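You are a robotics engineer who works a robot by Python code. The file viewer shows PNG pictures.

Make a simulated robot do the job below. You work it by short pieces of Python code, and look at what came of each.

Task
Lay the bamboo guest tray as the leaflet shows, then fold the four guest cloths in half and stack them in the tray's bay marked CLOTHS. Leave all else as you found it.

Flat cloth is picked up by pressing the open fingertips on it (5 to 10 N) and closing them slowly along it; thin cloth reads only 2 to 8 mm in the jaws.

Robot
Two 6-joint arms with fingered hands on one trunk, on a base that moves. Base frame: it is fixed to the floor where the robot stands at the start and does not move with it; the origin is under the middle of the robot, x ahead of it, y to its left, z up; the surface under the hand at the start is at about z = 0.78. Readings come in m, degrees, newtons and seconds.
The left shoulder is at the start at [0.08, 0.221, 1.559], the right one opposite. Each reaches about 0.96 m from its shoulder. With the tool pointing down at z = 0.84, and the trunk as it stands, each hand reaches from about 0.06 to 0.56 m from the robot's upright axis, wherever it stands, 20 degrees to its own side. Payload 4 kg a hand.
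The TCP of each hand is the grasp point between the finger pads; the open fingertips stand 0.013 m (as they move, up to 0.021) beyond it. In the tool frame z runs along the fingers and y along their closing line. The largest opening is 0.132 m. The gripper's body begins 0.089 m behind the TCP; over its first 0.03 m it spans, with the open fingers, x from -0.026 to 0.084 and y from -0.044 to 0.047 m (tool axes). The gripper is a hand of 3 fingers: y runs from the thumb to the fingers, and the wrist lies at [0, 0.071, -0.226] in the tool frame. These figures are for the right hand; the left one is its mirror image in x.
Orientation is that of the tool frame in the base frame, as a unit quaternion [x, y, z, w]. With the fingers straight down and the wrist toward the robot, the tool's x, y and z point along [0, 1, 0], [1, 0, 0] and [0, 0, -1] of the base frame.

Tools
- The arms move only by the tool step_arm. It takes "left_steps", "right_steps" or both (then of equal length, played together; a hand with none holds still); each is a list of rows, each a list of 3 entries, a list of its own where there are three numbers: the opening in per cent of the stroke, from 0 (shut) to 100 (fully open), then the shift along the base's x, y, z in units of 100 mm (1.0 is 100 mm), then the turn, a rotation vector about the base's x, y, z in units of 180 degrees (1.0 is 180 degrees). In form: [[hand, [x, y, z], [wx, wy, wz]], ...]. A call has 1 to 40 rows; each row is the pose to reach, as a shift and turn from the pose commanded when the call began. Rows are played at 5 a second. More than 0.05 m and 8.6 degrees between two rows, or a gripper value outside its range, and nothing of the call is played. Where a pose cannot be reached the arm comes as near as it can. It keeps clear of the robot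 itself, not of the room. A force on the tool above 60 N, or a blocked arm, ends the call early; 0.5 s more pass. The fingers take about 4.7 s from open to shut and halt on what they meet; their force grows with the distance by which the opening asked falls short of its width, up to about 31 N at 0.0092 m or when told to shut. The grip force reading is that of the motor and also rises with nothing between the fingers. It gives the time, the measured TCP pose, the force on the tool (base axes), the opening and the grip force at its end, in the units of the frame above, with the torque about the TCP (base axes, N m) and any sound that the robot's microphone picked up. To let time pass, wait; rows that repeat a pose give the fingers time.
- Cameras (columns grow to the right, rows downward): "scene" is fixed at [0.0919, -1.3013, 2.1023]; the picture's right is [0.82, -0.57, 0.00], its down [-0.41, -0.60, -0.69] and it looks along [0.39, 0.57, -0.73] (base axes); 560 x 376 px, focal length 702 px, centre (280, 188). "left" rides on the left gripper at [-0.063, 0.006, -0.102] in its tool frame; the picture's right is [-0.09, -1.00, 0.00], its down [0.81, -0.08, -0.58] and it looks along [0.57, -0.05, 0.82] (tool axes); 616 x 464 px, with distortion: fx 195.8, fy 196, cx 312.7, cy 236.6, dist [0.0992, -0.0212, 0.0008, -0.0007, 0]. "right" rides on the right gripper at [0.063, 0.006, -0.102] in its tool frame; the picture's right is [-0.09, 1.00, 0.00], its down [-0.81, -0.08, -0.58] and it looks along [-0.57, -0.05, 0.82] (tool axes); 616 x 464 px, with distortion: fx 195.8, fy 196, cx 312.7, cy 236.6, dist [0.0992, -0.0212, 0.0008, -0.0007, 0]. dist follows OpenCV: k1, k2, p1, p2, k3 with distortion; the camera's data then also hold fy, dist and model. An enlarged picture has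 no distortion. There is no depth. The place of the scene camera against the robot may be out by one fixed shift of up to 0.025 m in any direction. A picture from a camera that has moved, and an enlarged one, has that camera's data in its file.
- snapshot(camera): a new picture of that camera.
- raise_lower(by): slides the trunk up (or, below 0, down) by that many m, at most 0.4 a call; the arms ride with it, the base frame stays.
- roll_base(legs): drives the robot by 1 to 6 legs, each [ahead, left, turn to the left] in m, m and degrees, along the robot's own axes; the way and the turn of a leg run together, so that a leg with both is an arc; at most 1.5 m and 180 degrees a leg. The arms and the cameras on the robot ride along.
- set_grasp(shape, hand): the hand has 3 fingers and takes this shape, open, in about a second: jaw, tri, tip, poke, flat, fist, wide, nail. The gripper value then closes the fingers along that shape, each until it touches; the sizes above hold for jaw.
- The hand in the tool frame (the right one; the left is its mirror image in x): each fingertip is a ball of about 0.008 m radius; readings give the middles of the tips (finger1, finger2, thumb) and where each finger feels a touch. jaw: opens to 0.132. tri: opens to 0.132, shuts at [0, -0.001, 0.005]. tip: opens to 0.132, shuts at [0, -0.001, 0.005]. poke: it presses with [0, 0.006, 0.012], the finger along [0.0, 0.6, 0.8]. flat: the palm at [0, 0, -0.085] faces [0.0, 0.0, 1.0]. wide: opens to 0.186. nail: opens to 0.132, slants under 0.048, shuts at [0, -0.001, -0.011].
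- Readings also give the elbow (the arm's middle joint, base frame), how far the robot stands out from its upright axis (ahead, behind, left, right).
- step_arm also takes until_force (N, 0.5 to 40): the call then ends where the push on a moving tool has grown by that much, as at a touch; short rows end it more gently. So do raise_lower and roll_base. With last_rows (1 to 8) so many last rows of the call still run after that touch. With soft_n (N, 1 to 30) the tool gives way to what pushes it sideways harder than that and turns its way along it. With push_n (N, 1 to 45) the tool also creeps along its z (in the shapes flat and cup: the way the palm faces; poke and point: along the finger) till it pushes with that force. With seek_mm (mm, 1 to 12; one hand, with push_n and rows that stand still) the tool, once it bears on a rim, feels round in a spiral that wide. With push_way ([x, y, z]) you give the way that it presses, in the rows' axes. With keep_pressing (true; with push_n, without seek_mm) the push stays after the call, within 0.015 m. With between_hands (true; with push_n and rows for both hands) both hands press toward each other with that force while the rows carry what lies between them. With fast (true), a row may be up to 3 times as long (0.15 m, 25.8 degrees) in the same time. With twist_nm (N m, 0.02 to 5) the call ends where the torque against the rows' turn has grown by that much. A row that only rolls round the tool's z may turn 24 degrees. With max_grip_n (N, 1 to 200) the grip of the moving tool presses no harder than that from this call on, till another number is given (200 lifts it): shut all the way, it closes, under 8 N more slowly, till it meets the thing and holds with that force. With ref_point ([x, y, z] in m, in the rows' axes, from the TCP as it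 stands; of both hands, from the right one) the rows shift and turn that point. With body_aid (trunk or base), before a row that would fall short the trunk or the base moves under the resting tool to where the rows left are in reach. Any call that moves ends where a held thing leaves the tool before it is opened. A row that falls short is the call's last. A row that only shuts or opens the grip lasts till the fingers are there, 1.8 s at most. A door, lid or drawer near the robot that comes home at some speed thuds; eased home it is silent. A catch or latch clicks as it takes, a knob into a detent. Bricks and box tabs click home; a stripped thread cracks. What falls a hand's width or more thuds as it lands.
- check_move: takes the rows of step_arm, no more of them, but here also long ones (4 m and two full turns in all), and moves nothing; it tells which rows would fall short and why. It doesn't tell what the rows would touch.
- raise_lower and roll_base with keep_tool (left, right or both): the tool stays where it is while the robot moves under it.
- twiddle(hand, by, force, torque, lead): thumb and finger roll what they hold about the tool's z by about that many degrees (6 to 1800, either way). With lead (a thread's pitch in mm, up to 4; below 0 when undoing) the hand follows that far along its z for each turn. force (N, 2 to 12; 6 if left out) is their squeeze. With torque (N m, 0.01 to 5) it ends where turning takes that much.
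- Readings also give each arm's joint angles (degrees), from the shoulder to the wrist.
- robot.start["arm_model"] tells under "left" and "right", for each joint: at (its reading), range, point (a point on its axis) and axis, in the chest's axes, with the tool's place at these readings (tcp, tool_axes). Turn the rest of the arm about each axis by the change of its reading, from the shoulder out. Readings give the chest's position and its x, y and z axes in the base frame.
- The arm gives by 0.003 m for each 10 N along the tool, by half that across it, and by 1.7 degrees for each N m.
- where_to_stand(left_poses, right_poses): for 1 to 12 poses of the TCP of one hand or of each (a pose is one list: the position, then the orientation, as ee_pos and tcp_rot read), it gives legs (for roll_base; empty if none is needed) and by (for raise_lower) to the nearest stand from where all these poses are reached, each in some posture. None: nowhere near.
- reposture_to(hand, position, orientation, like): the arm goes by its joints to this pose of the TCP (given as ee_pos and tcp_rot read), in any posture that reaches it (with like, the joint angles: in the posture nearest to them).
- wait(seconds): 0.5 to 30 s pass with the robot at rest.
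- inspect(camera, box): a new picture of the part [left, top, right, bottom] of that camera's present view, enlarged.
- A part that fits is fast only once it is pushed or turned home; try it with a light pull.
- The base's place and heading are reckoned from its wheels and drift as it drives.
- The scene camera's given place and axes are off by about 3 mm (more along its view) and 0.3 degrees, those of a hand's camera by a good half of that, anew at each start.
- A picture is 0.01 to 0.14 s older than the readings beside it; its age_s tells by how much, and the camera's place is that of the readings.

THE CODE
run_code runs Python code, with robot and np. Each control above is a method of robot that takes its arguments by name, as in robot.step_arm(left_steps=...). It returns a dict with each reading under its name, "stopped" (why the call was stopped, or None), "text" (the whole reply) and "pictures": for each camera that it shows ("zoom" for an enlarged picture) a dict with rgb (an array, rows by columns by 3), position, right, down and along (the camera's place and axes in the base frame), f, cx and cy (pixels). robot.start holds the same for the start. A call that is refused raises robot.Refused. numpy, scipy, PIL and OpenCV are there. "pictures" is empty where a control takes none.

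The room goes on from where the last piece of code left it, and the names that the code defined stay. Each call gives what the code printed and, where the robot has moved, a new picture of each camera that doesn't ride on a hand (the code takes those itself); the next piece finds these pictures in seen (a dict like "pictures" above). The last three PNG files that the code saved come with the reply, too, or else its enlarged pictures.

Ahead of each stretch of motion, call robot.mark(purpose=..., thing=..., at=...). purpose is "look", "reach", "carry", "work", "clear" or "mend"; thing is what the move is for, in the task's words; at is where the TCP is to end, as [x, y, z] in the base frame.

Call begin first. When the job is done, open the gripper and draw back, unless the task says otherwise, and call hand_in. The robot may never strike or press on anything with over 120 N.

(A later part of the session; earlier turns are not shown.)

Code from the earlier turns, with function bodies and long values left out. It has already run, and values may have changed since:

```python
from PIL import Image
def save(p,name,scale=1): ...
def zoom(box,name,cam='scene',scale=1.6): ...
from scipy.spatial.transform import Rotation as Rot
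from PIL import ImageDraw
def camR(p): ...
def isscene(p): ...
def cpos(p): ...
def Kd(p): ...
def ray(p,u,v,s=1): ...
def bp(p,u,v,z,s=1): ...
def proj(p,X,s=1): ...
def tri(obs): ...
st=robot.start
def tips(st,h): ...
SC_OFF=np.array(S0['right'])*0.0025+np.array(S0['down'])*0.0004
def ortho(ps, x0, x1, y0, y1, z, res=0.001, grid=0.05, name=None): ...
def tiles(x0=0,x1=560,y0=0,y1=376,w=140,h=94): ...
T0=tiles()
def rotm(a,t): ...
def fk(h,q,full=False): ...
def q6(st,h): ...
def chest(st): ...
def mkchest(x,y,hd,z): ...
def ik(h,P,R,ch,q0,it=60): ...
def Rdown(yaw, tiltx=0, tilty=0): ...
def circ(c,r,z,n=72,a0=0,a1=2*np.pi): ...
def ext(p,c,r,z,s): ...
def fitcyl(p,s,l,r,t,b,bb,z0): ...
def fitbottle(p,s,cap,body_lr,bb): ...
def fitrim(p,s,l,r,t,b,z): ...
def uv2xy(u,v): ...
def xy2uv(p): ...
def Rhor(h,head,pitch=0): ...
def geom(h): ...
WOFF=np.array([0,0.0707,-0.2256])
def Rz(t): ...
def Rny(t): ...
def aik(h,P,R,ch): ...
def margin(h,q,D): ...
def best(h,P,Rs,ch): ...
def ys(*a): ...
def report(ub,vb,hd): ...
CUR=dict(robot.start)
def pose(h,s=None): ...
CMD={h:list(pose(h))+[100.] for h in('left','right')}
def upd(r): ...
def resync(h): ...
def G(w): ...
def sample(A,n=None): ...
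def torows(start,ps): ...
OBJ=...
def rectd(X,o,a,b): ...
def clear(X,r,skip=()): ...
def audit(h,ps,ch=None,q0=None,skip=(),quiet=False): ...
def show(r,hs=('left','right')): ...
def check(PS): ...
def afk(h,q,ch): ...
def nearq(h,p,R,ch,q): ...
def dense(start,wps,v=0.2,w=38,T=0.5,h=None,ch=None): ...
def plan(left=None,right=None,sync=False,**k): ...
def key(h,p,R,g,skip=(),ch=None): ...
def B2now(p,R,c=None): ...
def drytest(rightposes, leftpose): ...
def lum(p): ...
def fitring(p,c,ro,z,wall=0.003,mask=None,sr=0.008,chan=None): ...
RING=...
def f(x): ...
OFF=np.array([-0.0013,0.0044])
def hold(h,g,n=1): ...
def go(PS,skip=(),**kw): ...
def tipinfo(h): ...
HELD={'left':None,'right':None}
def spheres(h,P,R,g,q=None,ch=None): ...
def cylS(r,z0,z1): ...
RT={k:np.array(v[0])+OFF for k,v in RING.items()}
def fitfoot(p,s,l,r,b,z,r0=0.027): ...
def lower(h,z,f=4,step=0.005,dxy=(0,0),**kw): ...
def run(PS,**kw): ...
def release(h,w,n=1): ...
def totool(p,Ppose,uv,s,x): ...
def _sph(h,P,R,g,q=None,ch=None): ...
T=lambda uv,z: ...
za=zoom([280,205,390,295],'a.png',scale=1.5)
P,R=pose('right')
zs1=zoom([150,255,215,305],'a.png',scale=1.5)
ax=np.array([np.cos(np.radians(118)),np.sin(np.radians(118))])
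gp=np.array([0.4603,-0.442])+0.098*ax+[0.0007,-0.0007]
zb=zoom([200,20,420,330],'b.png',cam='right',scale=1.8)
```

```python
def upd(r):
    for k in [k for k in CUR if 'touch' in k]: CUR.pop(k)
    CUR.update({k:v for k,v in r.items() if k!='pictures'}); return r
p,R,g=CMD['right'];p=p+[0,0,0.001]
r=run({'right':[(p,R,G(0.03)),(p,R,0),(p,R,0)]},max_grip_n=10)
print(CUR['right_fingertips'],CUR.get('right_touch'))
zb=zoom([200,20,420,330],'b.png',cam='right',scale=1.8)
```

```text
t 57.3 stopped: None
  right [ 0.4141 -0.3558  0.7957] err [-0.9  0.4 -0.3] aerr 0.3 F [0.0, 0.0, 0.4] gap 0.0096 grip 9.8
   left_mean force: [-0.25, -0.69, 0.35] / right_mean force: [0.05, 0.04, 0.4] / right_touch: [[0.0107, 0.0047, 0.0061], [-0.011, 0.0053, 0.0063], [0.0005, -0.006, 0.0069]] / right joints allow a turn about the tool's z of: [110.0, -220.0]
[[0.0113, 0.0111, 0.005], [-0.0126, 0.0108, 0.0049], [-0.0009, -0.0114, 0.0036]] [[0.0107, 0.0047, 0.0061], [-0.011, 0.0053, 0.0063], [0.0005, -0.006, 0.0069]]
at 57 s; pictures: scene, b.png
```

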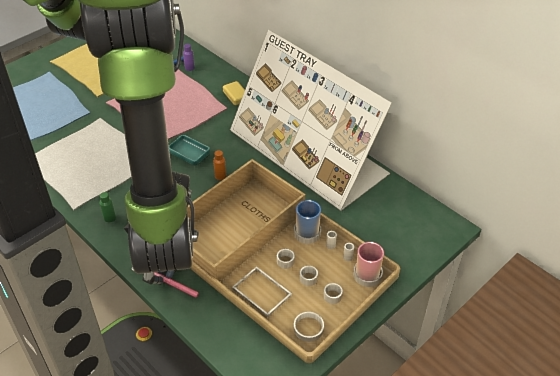

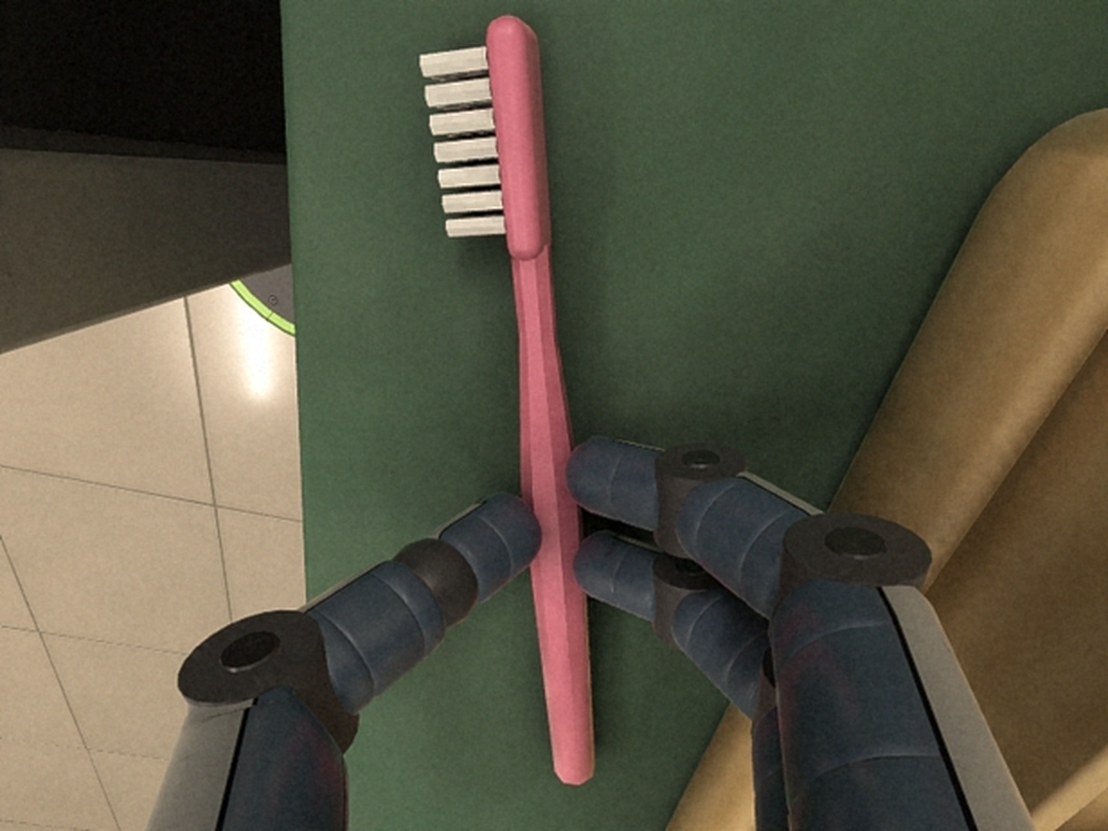

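```python
P,R=pose('right')
tl=R.T@(bp(zb,573,780,0.7875,1.8)-P);hd=R.T@(bp(zb,512,16,0.7875,1.8)-P);print(tl,hd)
HELD['right']=dict(w=0.010,s=[(x,0,0.008,0.0065) for x in np.linspace(-0.092,0.075,14)]+[(0.065,-0.01,0.008,0.008)])
tubeR=RT['tubeR']
for hdg in(10,0,-10,-20,-30):
    Rr=Rhor('right',hdg);p=np.r_[tubeR,0.787]-Rr@np.array([-0.098,0,0.008])
    print(hdg,p,aik('right',p,Rr,chest(CUR))[0])
    HH=HELD['right'];HELD['right']=None;key('right',p,Rr,G(0.022),ch=chest(CUR));HELD['right']=HH
```

```text
[-0.0982 -0.0047  0.008 ] [0.082  0.001  0.0083]
10 [ 0.7954 -0.5504  0.885 ] []
far 0.7237340068420246
0 [ 0.7952 -0.549   0.885 ] [array([ 46.7972,   3.3937,  31.2407, 100.8287, -82.7202, -56.0807]), array([ 46.7972,   3.3937,  31.2407, -79.1713,  82.7202, 123.9193])]
right 1 rows; margin 5 at 0 [ 47.   3.  31. 101. -83. -56.] jump 0 end [ 47.   3.  31. 101. -83. -56.] | near: {'table': (28, 0), 'tubeR': (40, 0), 'bluecup': (28, 0), 'pinkcup': (5, 0)}
-10 [ 0.7954 -0.5476  0.885 ] [array([ 38.5387,  -2.3706,  38.4681, 116.201 , -72.2677, -58.0839]), array([ 38.5387,  -2.3706,  38.4681, -63.799 ,  72.2677, 121.9161])]
right 1 rows; margin 9 at 0 [ 39.  -2.  38. 116. -72. -58.] jump 0 end [ 39.  -2.  38. 116. -72. -58.] | near: {'table': (28, 0), 'tubeR': (40, 0), 'bluecup': (18, 0), 'pinkcup': (12, 0)}
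-20 [ 0.7957 -0.5463  0.885 ] [array([ 26.6097,  -5.2735,  41.6178, 137.1693, -61.7522, -66.2204]), array([ 26.6097,  -5.2735,  41.6178, -42.8307,  61.7522, 113.7796])]
right 1 rows; margin 12 at 0 [ 27.  -5.  42. 137. -62. -66.] jump 0 end [ 27.  -5.  42. 137. -62. -66.] | near: {'table': (28, 0), 'tubeR': (40, 0), 'bluecup': (11, 0), 'pinkcup': (15, 0)}
-30 [ 0.7963 -0.545   0.885 ] [array([ 12.7799,  -5.4836,  41.8477, 164.0696, -54.7914, -80.5976]), array([ 12.7799,  -5.4836,  41.8477, -15.9304,  54.7914,  99.4024])]
right 1 rows; margin -0 at 0 [ 13.  -5.  42. 164. -55. -81.] jump 0 end [ 13.  -5.  42. 164. -55. -81.] | near: {'table': (28, 0), 'bay': (10, 0), 'tubeR': (40, 0), 'bluecup': (7, 0), 'pinkcup': (17, 0)}
at 57 s; pictures: none, as the robot has not moved
```

```python
def chz(z): c=chest(CUR);return (np.array([c[0][0],c[0][1],z]),c[1])
HH=HELD['right'];HELD['right']=None
for zc in(1.39,1.36):
    print('zc',zc)
    for hdg in(0,-10,-20):
        Rr=Rhor('right',hdg);p=np.r_[tubeR,0.787]-Rr@np.array([-0.098,0,0.008]);key('right',p,Rr,G(0.022),ch=chz(zc),skip=('table','tubeR'))
    OBJ['pbrush']=(tubeR,0.008,0.97)
    for hdg in(-20,-10,0,10,20,30):
        for dz in(0,0.014):
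            Rr=Rhor('left',hdg);p=np.r_[RT['tubeL'],0.787+dz]-Rr@np.array([0.098,0,0.008]);print(hdg,dz,end=' ');key('left',p,Rr,G(0.022),ch=chz(zc),skip=('table','tubeL','tubeR'))
    OBJ.pop('pbrush')
    key('left',[0.78,0.35,0.796],Rdown(-84),G(0.03),ch=chz(zc),skip=('table',))
HELD['right']=HH
```

```text
zc 1.39
right 1 rows; margin 37 at 0 [ 47. -20.  92.  94. -78. -18.] jump 0 end [ 47. -20.  92.  94. -78. -18.] | near: {'bluecup': (28, 0), 'pinkcup': (5, 0)}
right 1 rows; margin 42 at 0 [ 39. -24.  95. 101. -61. -22.] jump 0 end [ 39. -24.  95. 101. -61. -22.] | near: {'bluecup': (18, 0), 'pinkcup': (12, 0)}
right 1 rows; margin 40 at 0 [ 27. -26.  96. 115. -41. -31.] jump 0 end [ 27. -26.  96. 115. -41. -31.] | near: {'bluecup': (11, 0), 'pinkcup': (15, 0)}
-20 0 left 1 rows; margin 21 at 0 [-57.   9.  63. 143. -22. -55.] jump 0 end [-57.   9.  63. 143. -22. -55.] | near: {'bay': (-15, 0), 'bluecup': (-12, 0), 'pbrush': (24, 0)}
-20 0.014 left 1 rows; margin 26 at 0 [-57.   8.  67. 138. -20. -50.] jump 0 end [-57.   8.  67. 138. -20. -50.] | near: {'bay': (-1, 0), 'bluecup': (2, 0), 'pbrush': (24, 0)}
-10 0 left 1 rows; margin -8 at 0 [ -62.   12.   60. -172.  -19.  -97.] jump 0 end [ -62.   12.   60. -172.  -19.  -97.] | near: {'bay': (-19, 0), 'bluecup': (-12, 0), 'pbrush': (21, 0)}
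-10 0.014 left 1 rows; margin -7 at 0 [ -62.   11.   64. -171.  -16.  -99.] jump 0 end [ -62.   11.   64. -171.  -16.  -99.] | near: {'bay': (-8, 0), 'bluecup': (2, 0), 'pbrush': (21, 0)}
0 0 left 1 rows; margin 23 at 0 [ -67.   16.   53. -139.  -27. -128.] jump 0 end [ -67.   16.   53. -139.  -27. -128.] | near: {'bay': (-33, 0), 'bluecup': (-10, 0), 'pbrush': (18, 0)}
0 0.014 left 1 rows; margin 28 at 0 [ -67.   15.   58. -134.  -24. -133.] jump 0 end [ -67.   15.   58. -134.  -24. -133.] | near: {'bay': (-19, 0), 'bluecup': (4, 0), 'pbrush': (18, 0)}
10 0 left 1 rows; margin 12 at 0 [ -71.   23.   42. -125.  -39. -138.] jump 0 end [ -71.   23.   42. -125.  -39. -138.] | near: {'bay': (-14, 0), 'bluecup': (-4, 0), 'pbrush': (17, 0)}
10 0.014 left 1 rows; margin 17 at 0 [ -71.   21.   48. -121.  -37. -143.] jump 0 end [ -71.   21.   48. -121.  -37. -143.] | near: {'bay': (-4, 0), 'bluecup': (5, 0), 'pbrush': (17, 0)}
20 0 far 0.7227013460850366
20 0.014 left 1 rows; margin 4 at 0 [ -73.   32.   29. -117.  -50. -142.] jump 0 end [ -73.   32.   29. -117.  -50. -142.] | near: {'bay': (28, 0), 'bluecup': (8, 0), 'pinkcup': (40, 0), 'pbrush': (11, 0)}
30 0 far 0.7522145356288843
30 0.014 far 0.7428925811690988
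left 1 rows; margin 19 at 0 [  25.   34.   50.  -38.  -67. -108.] jump 0 end [  25.   34.   50.  -38.  -67. -108.] | near: {'purple': (38, 0)}
zc 1.36
right 1 rows; margin 38 at 0 [ 47. -21.  99.  93. -77. -13.] jump 0 end [ 47. -21.  99.  93. -77. -13.] | near: {'bluecup': (28, 0), 'pinkcup': (5, 0)}
right 1 rows; margin 40 at 0 [ 39. -26. 101.  99. -60. -17.] jump 0 end [ 39. -26. 101.  99. -60. -17.] | near: {'bluecup': (18, 0), 'pinkcup': (12, 0)}
right 1 rows; margin 38 at 0 [ 27. -28. 103. 110. -40. -25.] jump 0 end [ 27. -28. 103. 110. -40. -25.] | near: {'bluecup': (11, 0), 'pinkcup': (15, 0)}
-20 0 left 1 rows; margin 32 at 0 [-57.   7.  71. 132. -18. -44.] jump 0 end [-57.   7.  71. 132. -18. -44.] | near: {'bay': (-15, 0), 'bluecup': (-12, 0), 'pbrush': (24, 0)}
-20 0.014 left 1 rows; margin 39 at 0 [-57.   7.  74. 125. -16. -36.] jump 0 end [-57.   7.  74. 125. -16. -36.] | near: {'bay': (-1, 0), 'bluecup': (2, 0), 'pbrush': (24, 0)}
-10 0 left 1 rows; margin -5 at 0 [ -62.    9.   68. -169.  -13. -101.] jump 0 end [ -62.    9.   68. -169.  -13. -101.] | near: {'bay': (-19, 0), 'bluecup': (-12, 0), 'pbrush': (21, 0)}
-10 0.014 left 1 rows; margin -2 at 0 [ -62.    9.   71. -166.  -10. -104.] jump 0 end [ -62.    9.   71. -166.  -10. -104.] | near: {'bay': (-8, 0), 'bluecup': (2, 0), 'pbrush': (21, 0)}
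0 0 left 1 rows; margin 32 at 0 [ -67.   14.   62. -128.  -22. -140.] jump 0 end [ -67.   14.   62. -128.  -22. -140.] | near: {'bay': (-33, 0), 'bluecup': (-10, 0), 'pbrush': (18, 0)}
0 0.014 left 1 rows; margin 26 at 0 [ -67.   13.   66. -123.  -21. -146.] jump 0 end [ -67.   13.   66. -123.  -21. -146.] | near: {'bay': (-19, 0), 'bluecup': (4, 0), 'pbrush': (18, 0)}
10 0 left 1 rows; margin 23 at 0 [ -71.   20.   53. -116.  -35. -149.] jump 0 end [ -71.   20.   53. -116.  -35. -149.] | near: {'bay': (-14, 0), 'bluecup': (-4, 0), 'pbrush': (17, 0)}
10 0.014 left 1 rows; margin 18 at 0 [ -71.   19.   57. -112.  -33. -154.] jump 0 end [ -71.   19.   57. -112.  -33. -154.] | near: {'bay': (-4, 0), 'bluecup': (5, 0), 'pbrush': (17, 0)}
20 0 left 1 rows; margin 9 at 0 [ -73.   29.   38. -112.  -48. -149.] jump 0 end [ -73.   29.   38. -112.  -48. -149.] | near: {'bay': (20, 0), 'bluecup': (2, 0), 'pinkcup': (34, 0), 'pbrush': (11, 0)}
20 0.014 left 1 rows; margin 14 at 0 [ -73.   27.   44. -109.  -46. -154.] jump 0 end [ -73.   27.   44. -109.  -46. -154.] | near: {'bay': (28, 0), 'bluecup': (8, 0), 'pinkcup': (40, 0), 'pbrush': (11, 0)}
30 0 far 0.7324213419707722
30 0.014 far 0.7234249815367002
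left 1 rows; margin 27 at 0 [  25.   32.   57.  -36.  -71. -112.] jump 0 end [  25.   32.   57.  -36.  -71. -112.] | near: {'purple': (38, 0)}
at 57 s; pictures: none, as the robot has not moved
```

```python
Rr=Rhor('right',-12);TAIL=np.array([-0.098,-0.004,0.008])
pin=np.r_[tubeR,0.787]-Rr@TAIL;print(pin)
p,R,g=CMD['right']
PS=plan(right=[dict(p=p+[0,0,0.03],v=0.08),dict(p=p+[-0.0,-0.01,0.085],R=Rdown(20),v=0.15),dict(p=pin+[-0.05,0.01,0.125],R=Rr,j=1),dict(p=pin+[0,0,0.1],v=0.15),dict(p=pin+[0,0,0.058],v=0.1)])
q,m,C=audit('right',PS['right'],skip=('table',));print(np.array([np.r_[p[0],p[0]+p[1]@TAIL,p[0]+p[1]@WOFF] for p in PS['right']])[::2])
```

```text
[ 0.7946 -0.5512  0.885 ]
right 32 rows; margin 7 at 4 [ -47.  -30.  105.   25. -108.   37.] jump 5 end [ 38. -14.  65. 113. -64. -44.] | near: {'bay': (-6, 12), 'tubeR': (18, 31), 'bluecup': (27, 22), 'pinkcup': (27, 29)}
[[ 0.415  -0.3562  0.7993  0.4575 -0.4446  0.7913  0.4774 -0.323   1.0249]
 [ 0.415  -0.3574  0.8263  0.456  -0.4465  0.8183  0.478  -0.3253  1.0519]
 [ 0.4144 -0.3596  0.8693  0.445  -0.4525  0.8586  0.4838 -0.3403  1.0945]
 [ 0.416  -0.3323  0.8787  0.4321 -0.4255  0.8515  0.5015 -0.3589  1.0975]
 [ 0.4316 -0.2971  0.8835  0.4323 -0.3842  0.8377  0.5188 -0.3796  1.0872]
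 [ 0.4628 -0.2688  0.8946  0.4497 -0.3443  0.8329  0.5318 -0.4021  1.0771]
 [ 0.5063 -0.2526  0.91    0.4833 -0.3128  0.8356  0.5406 -0.4256  1.0675]
 [ 0.5575 -0.2524  0.9279  0.5298 -0.2956  0.8439  0.5453 -0.4493  1.0582]
 [ 0.6107 -0.2696  0.9465  0.5834 -0.2965  0.8559  0.5461 -0.4725  1.0492]
 [ 0.6605 -0.3039  0.9644  0.638  -0.317   0.8695  0.5434 -0.4947  1.0405]
 [ 0.7018 -0.3534  0.9805  0.687  -0.3566  0.8833  0.5376 -0.5155  1.0321]
 [ 0.7306 -0.4149  0.994   0.725  -0.4125  0.8958  0.529  -0.5346  1.024 ]
 [ 0.7443 -0.4843  1.0042  0.7473 -0.4807  0.9059  0.518  -0.5516  1.0161]
 [ 0.7597 -0.5391  1.0022  0.7679 -0.5366  0.9042  0.5248 -0.5654  1.0032]
 [ 0.7914 -0.5506  0.9752  0.8001 -0.5484  0.8772  0.5561 -0.5729  0.9752]
 [ 0.7946 -0.5512  0.947   0.8032 -0.549   0.849   0.5592 -0.5735  0.947 ]]
at 57 s; pictures: none, as the robot has not moved
```

```python
def mid(Ra,Rb,t): return Rot.from_rotvec(t*Rot.from_matrix(Rb@Ra.T).as_rotvec()).as_matrix()@Ra
Ra=Rdown(24)
for t,pm in[(0.3,[0.48,-0.38,0.93]),(0.35,[0.50,-0.40,0.945]),(0.45,[0.52,-0.41,0.96])]:
    PS=plan(right=[dict(p=p+[0,0,0.03],v=0.08),dict(p=p+[-0.0,-0.0,0.06],R=Ra,v=0.15),dict(p=pm,R=mid(Ra,Rr,t)),dict(p=pin+[-0.06,0.01,0.115],R=Rr),dict(p=pin+[0,0,0.095],v=0.15),dict(p=pin+[0,0,0.058],v=0.1)])
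    q,m,C=audit('right',PS['right'],skip=('table',))
```

```text
right 29 rows; margin 10 at 3 [ -50.  -28.  100.   22. -105.   35.] jump 22 end [ 38. -14.  65. 113. -64. -44.] | near: {'bay': (18, 0), 'tubeR': (18, 28), 'pinkcup': (27, 27)}
right 29 rows; margin 10 at 3 [ -50.  -28.  100.   22. -105.   35.] jump 19 end [ 38. -14.  65. 113. -64. -44.] | near: {'bay': (18, 0), 'tubeR': (18, 28), 'pinkcup': (27, 27)}
right 29 rows; margin 10 at 3 [ -50.  -28.  100.   22. -105.   35.] jump 19 end [ 38. -14.  65. 113. -64. -44.] | near: {'bay': (18, 0), 'tubeR': (18, 28), 'pinkcup': (27, 27)}
at 57 s; pictures: none, as the robot has not moved
```

```python
best_=None
for t,pm in[(0.35,[0.54,-0.38,0.945]),(0.4,[0.56,-0.39,0.955]),(0.45,[0.58,-0.39,0.965])]:
    PS=plan(right=[dict(p=p+[0,0,0.03],v=0.08),dict(p=p+[-0.0,-0.0,0.07],R=Ra,v=0.15),dict(p=p+[0.03,-0.0,0.115],R=mid(Ra,Rr,0.13)),dict(p=pm,R=mid(Ra,Rr,t)),dict(p=pin+[-0.05,0.015,0.115],R=Rr),dict(p=pin+[0,0,0.095],v=0.15),dict(p=pin+[0,0,0.058],v=0.1)])
    q,m,C=audit('right',PS['right'],skip=('table',))
    if m>6 and C['bay'][0]>0.012 and C['bluecup'][0]>0.02: best_=PS
robot.mark(purpose='carry',thing='pink toothbrush',at=[float(x) for x in pin])
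go(best_,skip=('table',))
za=zoom([300,185,400,275],'a.png',scale=2)
zb=zoom([220,120,420,330],'b.png',cam='right',scale=1.8)
zc=zoom([230,170,380,290],'c.png',scale=1.6)
```

```text
right 29 rows; margin 9 at 4 [ -49.  -30.  107.   23. -106.   37.] jump 13 end [ 38. -14.  65. 113. -64. -44.] | near: {'bay': (18, 0), 'tubeR': (18, 28), 'pinkcup': (27, 27)}
right 29 rows; margin 9 at 4 [ -49.  -30.  107.   23. -106.   37.] jump 12 end [ 38. -14.  65. 113. -64. -44.] | near: {'bay': (18, 0), 'tubeR': (18, 28), 'pinkcup': (27, 27)}
right 29 rows; margin 9 at 4 [ -49.  -30.  107.   23. -106.   37.] jump 11 end [ 38. -14.  65. 113. -64. -44.] | near: {'bay': (18, 0), 'tubeR': (18, 28), 'pinkcup': (27, 27)}
right 29 rows; margin 9 at 4 [ -49.  -30.  107.   23. -106.   37.] jump 11 end [ 38. -14.  65. 113. -64. -44.] | near: {'bay': (18, 0), 'tubeR': (18, 28), 'pinkcup': (27, 27)}
right hand would fall short: row 13, 14, 15, 16, 17, 18, 19, 20, 21, 22, 23, 24, 25, 26, 27, 28, 29 (row 13: the arm would meet the robot's body; short by 0.009 m and 3.0 degrees; another posture of the arm reaches the last pose; with body_aid the robot looks for a place from which the rows are in reach)
right fingertips at the last pose, as now bent (base frame): [[0.796, -0.562, 0.955], [0.796, -0.562, 0.931], [0.799, -0.539, 0.943]]
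Traceback (most recent call last):
  File "code47", line 8, in <module>
    go(best_,skip=('table',))
    ~~^^^^^^^^^^^^^^^^^^^^^^^
  File "code23", line 11, in go
    if 'every row' not in r['text']: print(r['text']);raise SystemExit('check failed')
                                                      ^^^^^^^^^^^^^^^^^^^^^^^^^^^^^^^^
SystemExit: check failed
at 57 s; pictures: scene
```

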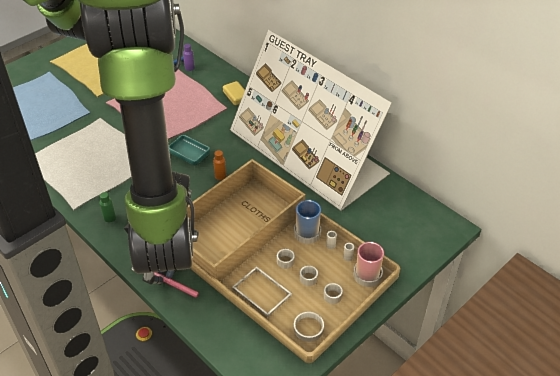

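```python
def qs(h,ps,ch=None):
    ch=ch or chest(CUR);q=q6(CUR,h);out=[]
    for p_,R_,g_ in ps:
        q=nearq(h,p_,R_,ch,q);out.append(np.r_[q.round(),fk(h,q,True)[2][2].round(3)])
    return np.array(out)
print(qs('right',best_['right'])[8:])
Rm=mid(Ra,Rr,0.45)
PS=plan(right=[dict(p=p+[0,0,0.03],v=0.08),dict(p=p+[-0.0,-0.0,0.07],R=Ra,v=0.15),dict(p=p+[0.04,0.01,0.12],R=mid(Ra,Rr,0.14)),dict(p=[0.66,-0.38,0.96],R=Rm),dict(p=pin+[-0.005,0.03,0.105],R=mid(Ra,Rr,0.9)),dict(p=pin+[0,0,0.085],R=Rr,v=0.15),dict(p=pin+[0,0,0.058],v=0.1)])
q,m,C=audit('right',PS['right'],skip=('table',));print(qs('right',PS['right'])[8:]);r=check(PS)
```

```text
[[-22.    -42.    121.     22.    -92.     23.     -0.128  -0.303  -0.305]
 [-12.    -43.    122.     23.    -90.     15.     -0.147  -0.265  -0.3  ]
 [ -1.    -44.    123.     25.    -88.      8.     -0.155  -0.222  -0.297]
 [  9.    -44.    122.     28.    -86.      1.     -0.152  -0.183  -0.297]
 [ 18.    -43.    122.     32.    -86.     -5.     -0.142  -0.148  -0.299]
 [ 27.    -43.    120.     37.    -86.    -12.     -0.125  -0.115  -0.301]
 [ 37.    -42.    117.     41.    -87.    -18.     -0.101  -0.086  -0.305]
 [ 44.    -40.    115.     46.    -88.    -23.     -0.077  -0.069  -0.31 ]
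 [ 50.    -39.    111.     51.    -89.    -25.     -0.056  -0.061  -0.315]
 [ 53.    -37.    108.     57.    -88.    -27.     -0.041  -0.061  -0.321]
 [ 55.    -36.    104.     63.    -86.    -27.     -0.031  -0.065  -0.326]
 [ 55.    -34.    101.     70.    -83.    -28.     -0.026  -0.073  -0.332]
 [ 53.    -32.     97.     78.    -79.    -28.     -0.024  -0.084  -0.337]
 [ 50.    -31.     93.     87.    -75.    -29.     -0.024  -0.097  -0.342]
 [ 46.    -29.     89.     96.    -69.    -31.     -0.025  -0.113  -0.347]
 [ 42.    -26.     85.    104.    -65.    -34.     -0.019  -0.132  -0.354]
 [ 39.    -22.     81.    108.    -63.    -36.     -0.005  -0.152  -0.361]
 [ 38.    -19.     76.    110.    -62.    -38.      0.011  -0.168  -0.367]
 [ 38.    -16.     70.    112.    -63.    -41.      0.024  -0.179  -0.371]
 [ 38.    -14.     67.    113.    -64.    -43.      0.032  -0.185  -0.372]
 [ 38.    -14.     65.    113.    -64.    -44.      0.035  -0.187  -0.373]]
right 27 rows; margin 9 at 4 [ -49.  -30.  106.   23. -106.   37.] jump 11 end [ 38. -14.  65. 113. -64. -44.] | near: {'bay': (18, 0), 'tubeR': (18, 26), 'pinkcup': (27, 25)}
[[-22.    -37.    120.     21.    -96.     24.     -0.107  -0.293  -0.32 ]
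 [-11.    -37.    120.     22.    -94.     16.     -0.115  -0.258  -0.322]
 [ -3.    -36.    120.     24.    -92.     11.     -0.112  -0.227  -0.326]
 [  4.    -34.    118.     28.    -90.      7.     -0.101  -0.205  -0.332]
 [ 10.    -32.    117.     32.    -88.      4.     -0.089  -0.19   -0.337]
 [ 16.    -31.    115.     36.    -85.      1.     -0.08   -0.175  -0.34 ]
 [ 22.    -31.    113.     41.    -83.     -3.     -0.072  -0.16   -0.341]
 [ 27.    -30.    110.     47.    -81.     -7.     -0.063  -0.147  -0.342]
 [ 32.    -30.    107.     52.    -79.    -11.     -0.052  -0.139  -0.345]
 [ 36.    -28.    104.     58.    -77.    -14.     -0.041  -0.135  -0.348]
 [ 38.    -27.    100.     65.    -75.    -16.     -0.031  -0.135  -0.351]
 [ 39.    -26.     97.     72.    -72.    -19.     -0.022  -0.138  -0.354]
 [ 40.    -24.     93.     79.    -69.    -21.     -0.013  -0.144  -0.358]
 [ 39.    -22.     88.     87.    -66.    -25.     -0.005  -0.152  -0.361]
 [ 39.    -20.     83.     97.    -63.    -30.      0.004  -0.16   -0.365]
 [ 38.    -18.     76.    106.    -62.    -36.      0.014  -0.17   -0.368]
 [ 38.    -16.     70.    111.    -63.    -41.      0.025  -0.179  -0.371]
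 [ 38.    -14.     66.    113.    -64.    -43.      0.032  -0.185  -0.372]
 [ 38.    -14.     65.    113.    -64.    -44.      0.035  -0.187  -0.373]]
check: right hand would fall short: row 15, 16, 17, 18, 19, 20, 21, 22, 23, 24, 25, 26, 27 (row 15: the arm would meet the robot's body; short by 0.017 m and 5.0 degrees; another posture of the arm reaches the last pose; with body_aid the robot looks for a place from which the rows are in reach)
right fingertips at the last pose, as now bent (base frame): [[0.796, -0.562, 0.955], [0.796, -0.562, 0.931], [0.799, -0.539, 0.943]]
at 57 s; pictures: scene
```

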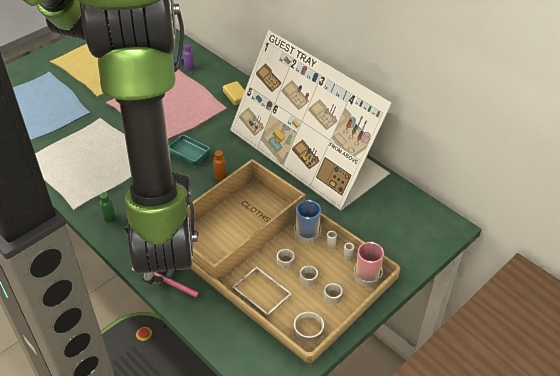

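```python
def W2P(w,R): return np.array(w)-R@WOFF
for wm1,t1,wm2,t2 in[([0.60,-0.41,1.10],0.35,[0.61,-0.53,1.03],0.8),([0.62,-0.42,1.10],0.35,[0.63,-0.53,1.03],0.78)]:
    R1_=mid(Ra,Rr,t1);R2_=mid(Ra,Rr,t2)
    PS=plan(right=[dict(p=p+[0,0,0.03],v=0.08),dict(p=p+[-0.0,-0.0,0.07],R=Ra,v=0.15),dict(p=p+[0.04,0.015,0.115],R=mid(Ra,Rr,0.12)),dict(p=W2P(wm1,R1_),R=R1_),dict(p=W2P(wm2,R2_),R=R2_),dict(p=pin+[0.003,0,0.075],R=Rr,v=0.15),dict(p=pin+[0,0,0.055],v=0.1)])
    q,m,C=audit('right',PS['right'],skip=('table',));print(np.c_[qs('right',PS['right']),[a[0] for a in PS['right']]][8::2]);r=check(PS)
    if 'every row' in r['text'] and m>5 and min(v[0] for v in C.values())>0.011: break
```

```text
right 27 rows; margin 8 at 4 [ -48.  -29.  106.   23. -107.   37.] jump 9 end [ 38. -13.  64. 113. -64. -45.] | near: {'bay': (-7, 11), 'tubeL': (38, 21), 'tubeR': (15, 26), 'bluecup': (-6, 17), 'pinkcup': (27, 25)}
[[-24.     -31.     113.      21.     -95.      25.      -0.068   -0.284   -0.341    0.5333  -0.3314   0.9021]
 [-13.     -26.     106.      25.     -87.      19.      -0.048   -0.249   -0.354    0.6098  -0.3219   0.8936]
 [ -4.     -24.     102.      31.     -79.      13.      -0.039   -0.227   -0.358    0.6684  -0.3306   0.8969]
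 [  7.     -24.     101.      40.     -72.       4.      -0.042   -0.204   -0.357    0.7074  -0.3592   0.9131]
 [ 15.     -23.      97.      52.     -66.      -4.      -0.033   -0.189   -0.359    0.746   -0.3883   0.9297]
 [ 20.     -21.      92.      65.     -60.     -11.      -0.016   -0.185   -0.363    0.7846  -0.4173   0.9463]
 [ 24.     -19.      86.      82.     -55.     -20.      -0.      -0.185   -0.367    0.8121  -0.4524   0.959 ]
 [ 31.     -18.      78.      99.     -58.     -33.       0.011   -0.179   -0.368    0.8065  -0.5053   0.9604]
 [ 37.     -15.      69.     111.     -63.     -42.       0.028   -0.183   -0.371    0.7972  -0.5466   0.9517]
 [ 38.     -13.      64.     113.     -64.     -45.       0.037   -0.188   -0.373    0.7946  -0.5512   0.94  ]]
check: every row is in reach
right fingertips at the last pose, as now bent (base frame): [[0.796, -0.562, 0.952], [0.796, -0.562, 0.928], [0.799, -0.539, 0.94]]
right 27 rows; margin 8 at 4 [ -48.  -30.  107.   23. -107.   37.] jump 9 end [ 38. -13.  64. 113. -64. -45.] | near: {'bay': (-6, 11), 'tubeL': (35, 21), 'tubeR': (15, 26), 'bluecup': (-6, 16), 'pinkcup': (27, 25)}
[[-22.     -30.     112.      21.     -97.      23.      -0.067   -0.277   -0.343    0.54    -0.3354   0.9023]
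 [-11.     -25.     106.      24.     -90.      16.      -0.042   -0.241   -0.357    0.6182  -0.3302   0.8942]
 [ -2.     -21.     101.      30.     -82.      11.      -0.022   -0.222   -0.363    0.6826  -0.3368   0.8949]
 [  8.     -21.      99.      39.     -74.       4.      -0.023   -0.205   -0.363    0.7241  -0.363    0.9099]
 [ 16.     -20.      95.      50.     -67.      -3.      -0.014   -0.194   -0.365    0.7642  -0.3905   0.9258]
 [ 20.     -18.      89.      64.     -60.     -10.       0.003   -0.193   -0.368    0.8044  -0.4179   0.9417]
 [ 23.     -16.      83.      81.     -55.     -20.       0.014   -0.192   -0.37     0.8264  -0.4536   0.9536]
 [ 31.     -17.      77.      99.     -58.     -33.       0.016   -0.182   -0.37     0.8122  -0.5059   0.9574]
 [ 37.     -15.      69.     111.     -63.     -42.       0.028   -0.183   -0.372    0.7979  -0.5465   0.9517]
 [ 38.     -13.      64.     113.     -64.     -45.       0.037   -0.188   -0.373    0.7946  -0.5512   0.94  ]]
check: every row is in reach
right fingertips at the last pose, as now bent (base frame): [[0.796, -0.562, 0.952], [0.796, -0.562, 0.928], [0.799, -0.539, 0.94]]
at 57 s; pictures: scene
```

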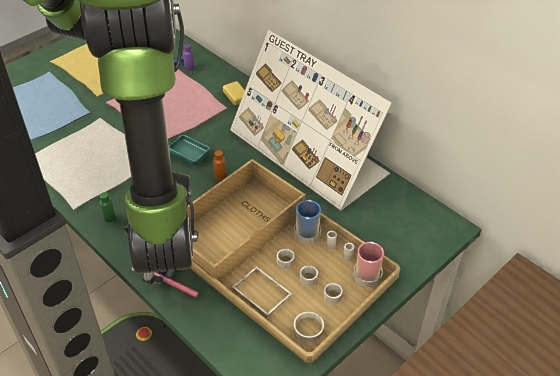

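```python
ok=False
for wm1,t1,wm2,t2 in[([0.62,-0.43,1.15],0.38,[0.635,-0.535,1.07],0.82),([0.635,-0.43,1.16],0.38,[0.65,-0.535,1.08],0.82)]:
    R1_=mid(Ra,Rr,t1);R2_=mid(Ra,Rr,t2)
    PS=plan(right=[dict(p=p+[0,0,0.03],v=0.08),dict(p=p+[-0.0,-0.0,0.075],R=Ra,v=0.15),dict(p=p+[0.04,0.015,0.125],R=mid(Ra,Rr,0.13)),dict(p=W2P(wm1,R1_),R=R1_),dict(p=W2P(wm2,R2_),R=R2_),dict(p=pin+[0.01,0,0.085],R=Rr,v=0.15),dict(p=pin+[0,0,0.055],v=0.1)])
    q,m,C=audit('right',PS['right'],skip=('table',));r=check(PS)
    if 'every row' in r['text'] and m>5 and min(v[0] for v in C.values())>0.012: ok=True;break
if ok:
    robot.mark(purpose='carry',thing='pink toothbrush',at=[float(x) for x in pin])
    run(PS)
    za=zoom([310,195,390,275],'a.png',scale=2)
    zb=zoom([220,120,420,330],'b.png',cam='right',scale=1.8)
    zc=zoom([230,170,380,290],'c.png',scale=1.6)
```

```text
right 28 rows; margin 8 at 4 [ -49.  -30.  107.   23. -107.   37.] jump 9 end [ 38. -13.  64. 113. -64. -45.] | near: {'bay': (18, 0), 'tubeR': (15, 27), 'bluecup': (23, 15), 'pinkcup': (27, 26)}
check: every row is in reach
right fingertips at the last pose, as now bent (base frame): [[0.796, -0.562, 0.952], [0.796, -0.562, 0.928], [0.799, -0.539, 0.94]]
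t 63.4 stopped: None
  right [ 0.7937 -0.5509  0.9397] err [-0.9  0.3 -0.3] aerr 0.3 F [1.1, -4.5, 0.8] gap 0.0092 grip 9.8
   right_touch: [[0.0115, 0.0054, 0.0056], [-0.0111, 0.0048, 0.0061], [-0.0004, -0.0058, 0.0067]] / right joints allow a turn about the tool's z of: [60.0, -70.0]
at 63 s; pictures: scene, a.png, b.png, c.png
```

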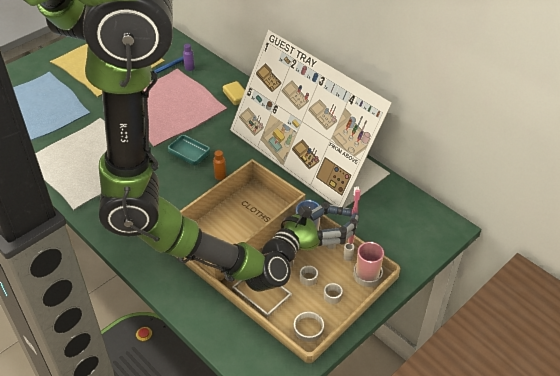

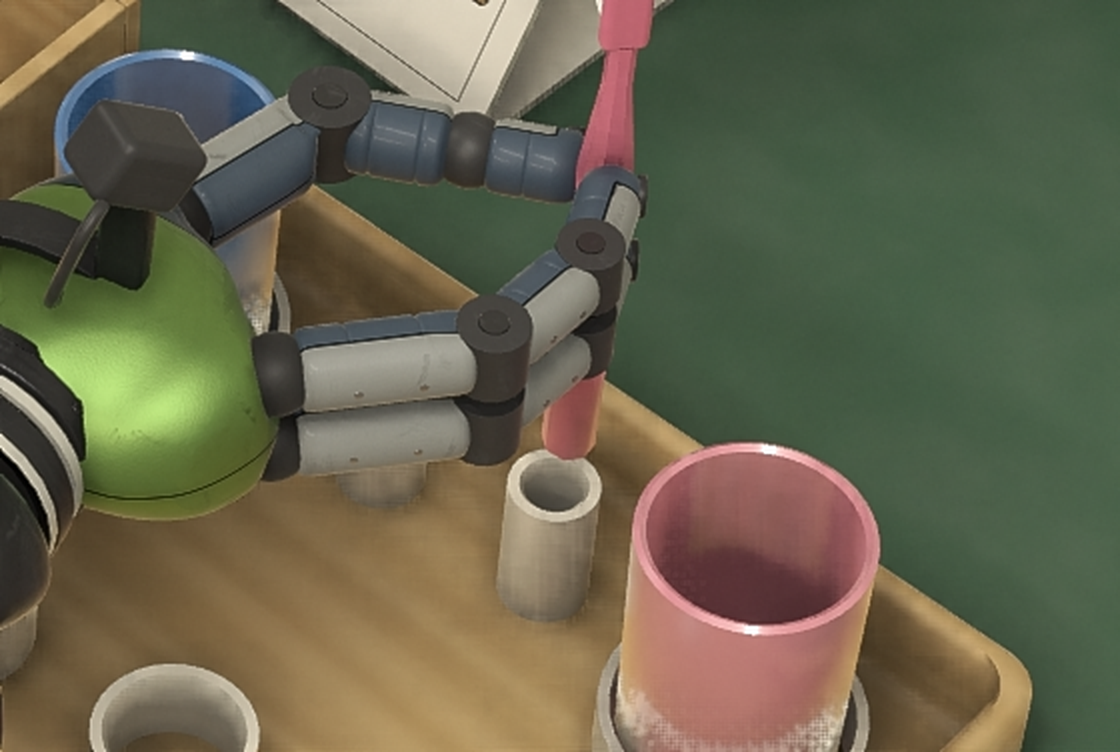

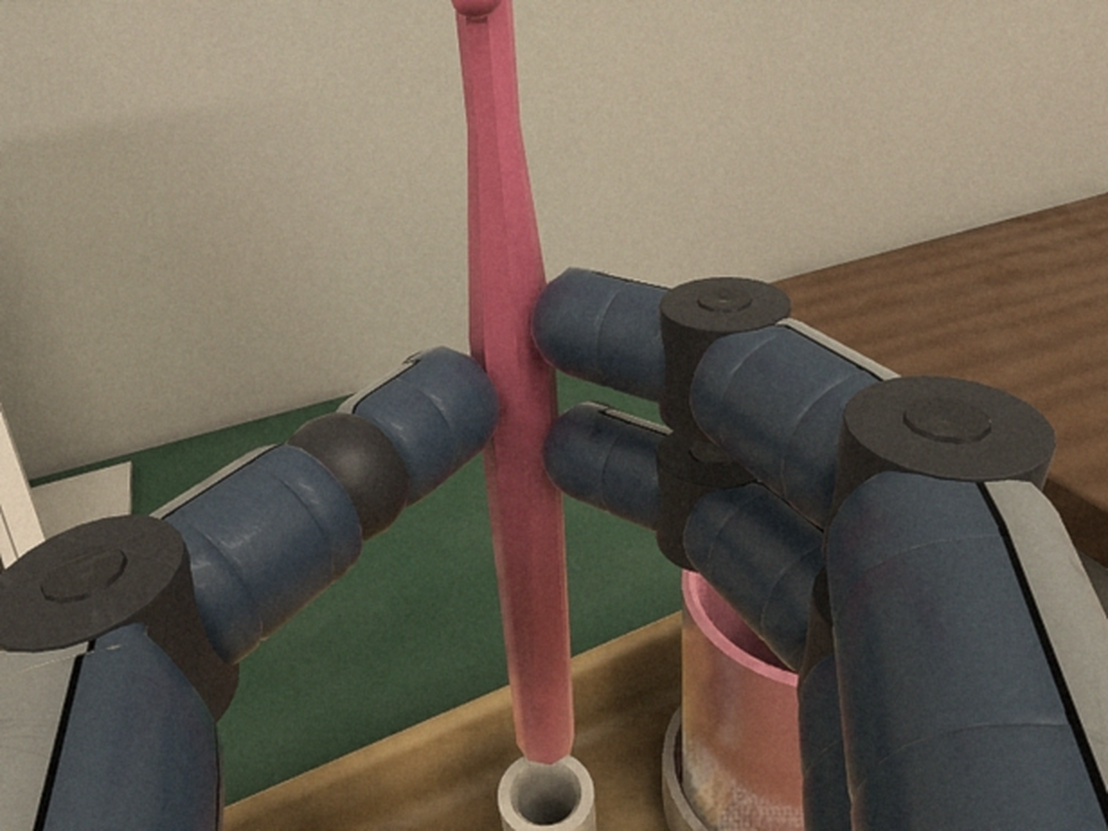

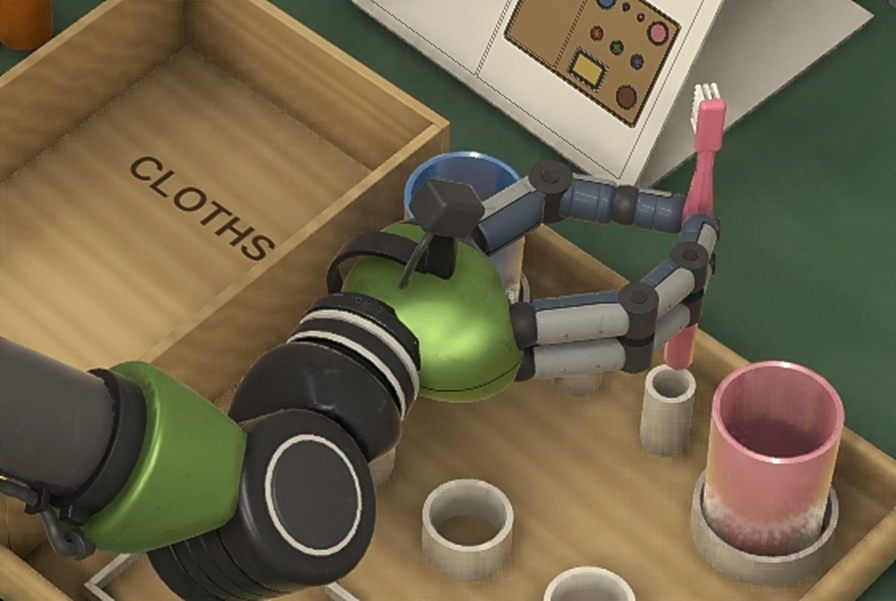

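```python
def shifted(p,off):
    q=dict(p);q['position']=np.array(p['position'])+SC_OFF+np.r_[off[:2],0]+[0,0,0.0011];q['position']=q['position']-[0,0,0.0]; 
    return q
def sh(p,off=None):
    off=OFF if off is None else off
    q=dict(p);q['position']=np.array(p['position'])+SC_OFF+np.r_[off[:2],0.00101];return q
s=sh(za)
tb=tri([(s,552.5,485,2),(zb,546,799,1.8)]);tl=tri([(s,569,447,2),(zb,546,753,1.8)]);print(tb,tl,(tb[0]-tl[0])*1000)
P,R=pose('right');print('tail tool',R.T@(tl[0]-P))
up=tri([(s,625,45,2),(zb,478,5,1.8)]);print(up,R.T@(up[0]-P))
print('at z:',bp(s,552.5,485,0.826,2)-bp(s,569,447,P[2]-0.098,2),bp(zb,546,799,0.826,1.8)-bp(zb,546,753,P[2]-0.098,1.8))
# the box on the hand's far side, from the first pictures
Pst=pose('right',st)
zbx=[t for t in T0 if (lambda uv:(uv[0]>40)&(uv[0]<520)&(uv[1]>30)&(uv[1]<346))(proj(t,Pst[0]+Pst[1]@[-0.05,0,-0.12])[0])][0]
im=Image.fromarray(zbx['rgb']).resize((1120,752),Image.LANCZOS);d=ImageDraw.Draw(im)
for x in(0,-0.03,-0.05,-0.07):
    for z in(-0.09,-0.12,-0.15):
        u,v=proj(zbx,Pst[0]+Pst[1]@[x,0,z],2)[0];d.ellipse([u-3,v-3,u+3,v+3],fill='red');d.text((u+4,v),'%g,%g'%(x,z),fill='yellow')
im.save('a.png')
```

```text
(array([ 0.8073, -0.5477,  0.8208]), [0.0011441093795288187, 0.0011441093795289082]) (array([ 0.8099, -0.5494,  0.8355]), [0.001188429292197834, 0.0011884292921980697]) [ -2.5737   1.6683 -14.6774]
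tail tool [-0.1042 -0.0053  0.0154]
(array([ 0.8082, -0.554 ,  0.9912]), [0.0016346812664428838, 0.0016346812664431892]) [0.0515 0.0003 0.0148]
at z: [-0.002   0.0022 -0.0157] [-0.0014  0.0016 -0.0157]
at 63 s; pictures: a.png
```

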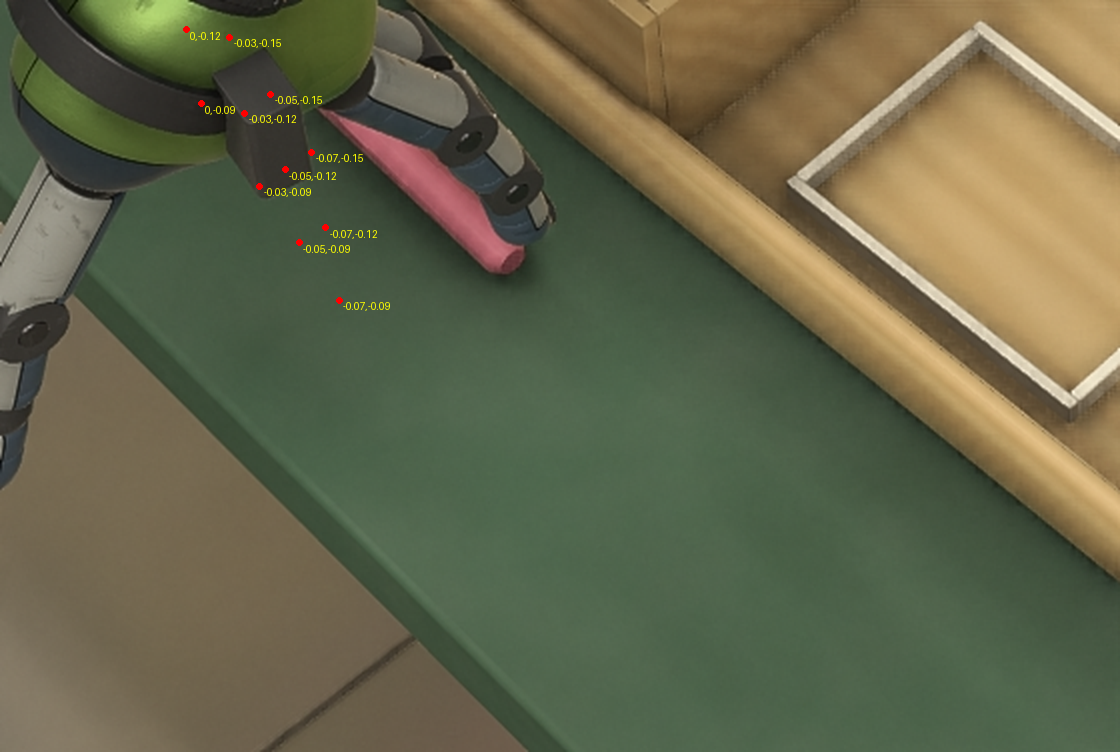

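```python
def _sph(h,P,R,g,q=None,ch=None):
    m=1 if h=='right' else -1;o=g/100*0.066;S=[];O=[0,0.0245,0.0445,0.066]
    for x in(0.012,-0.012):
        tip=np.array([x,o+0.008,0.005]);base=np.array([x,0.022,-0.095]);kn=np.array([x,np.interp(o,O,[0.040,0.0498,0.0555,0.056]),-0.047]);k2=np.array([x,np.interp(o,O,[0.026,0.045,0.059,0.067]),-0.015])
        S+=[(*tip,0.008),(*k2,0.0105),(*(k2+kn)/2,0.01),(*kn,0.012),(*(kn+base)/2,0.011)]
    tip=np.array([0,-o-0.009,0.004]);kn=np.array([0,-np.interp(o,O,[0.045,0.0558,0.061,0.056]),-0.047]);base=np.array([0,-0.028,-0.092])
    S+=[(*tip,0.009),(*(tip+kn)/2,0.0105),(*(tip*.25+kn*.75),0.0105),(*kn,0.0125),(*(kn+base)/2,0.011)]
    S+=[(0,0.003,-0.125,0.045),(m*0.066,0.006,-0.108,0.02),(-m*0.043,-0.005,-0.13,0.019),(0,0.035,-0.18,0.04),(0,0.071,-0.226,0.06)]
    S=np.array(S);X=P+S[:,:3]@R.T;r=S[:,3]
    if q is not None:
        _,_,pts,_=fk(h,q,True);pts=ch[0]+pts@ch[1].T
        E=[pts[2]+(pts[4]-pts[2])*s for s in np.linspace(0,0.85,6)]
        X=np.vstack([X,E]);r=np.r_[r,0.07,0.065,0.06,0.05,0.045,0.045]
    return X,r
p,R,g=CMD['right'];TAIL=np.array([-0.098,-0.0047,0.008]);tw=p+R@TAIL+[-0.002,0.0019,0]
Rn=R@rotm([0,0,1],np.radians(-1.6));print('axis',Rn@np.array([0.18,0.0055,0])/0.18)
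pn=tw-Rn@TAIL
ps=[(pn+[0,0,-0.004],Rn,g)]+[(pn+[0,0,-z],Rn,g) for z in np.arange(0.009,0.0605,0.005)]
audit('right',ps,skip=('table','tubeR'))
r=run({'right':ps},until_force=4)
print(pose('right')[0][2]-0.098,CUR['right_ft_torque'])
za=zoom([310,195,390,275],'a.png',scale=2)
zb=zoom([220,120,420,330],'b.png',cam='right',scale=1.5)
```

```text
axis [-0.0005 -0.0026  1.0005]
right 12 rows; margin 10 at 11 [ 37.  -3.  39. 119. -70. -61.] jump 3 end [ 37.  -3.  39. 119. -70. -61.] | near: {'tubeL': (35, 11), 'bluecup': (17, 11), 'pinkcup': (16, 11)}
t 66.7 stopped: stopped in row 12 (right hand): the force on the tool changed by as much as was asked; the commanded pose now lies on the row's line, as far along as the tool got
  right [ 0.793  -0.5458  0.8839] err [-0.2  0.9  0. ] aerr 0.4 F [1.2, -4.6, 1.9] gap 0.0092 grip 10.1
   right_touch: [[0.0104, 0.0052, 0.0071], [-0.011, 0.005, 0.0053], [0.0006, -0.0061, 0.0069]] / right joints allow a turn about the tool's z of: [20.0, -70.0] / stopped in row 12 (right hand): the force on the tool changed by as much as was asked; the commanded pose now lies on the row's line, as far along as the tool got
0.7859 [0.03, 0.08, 0.79]
at 67 s; pictures: scene, a.png, b.png
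```

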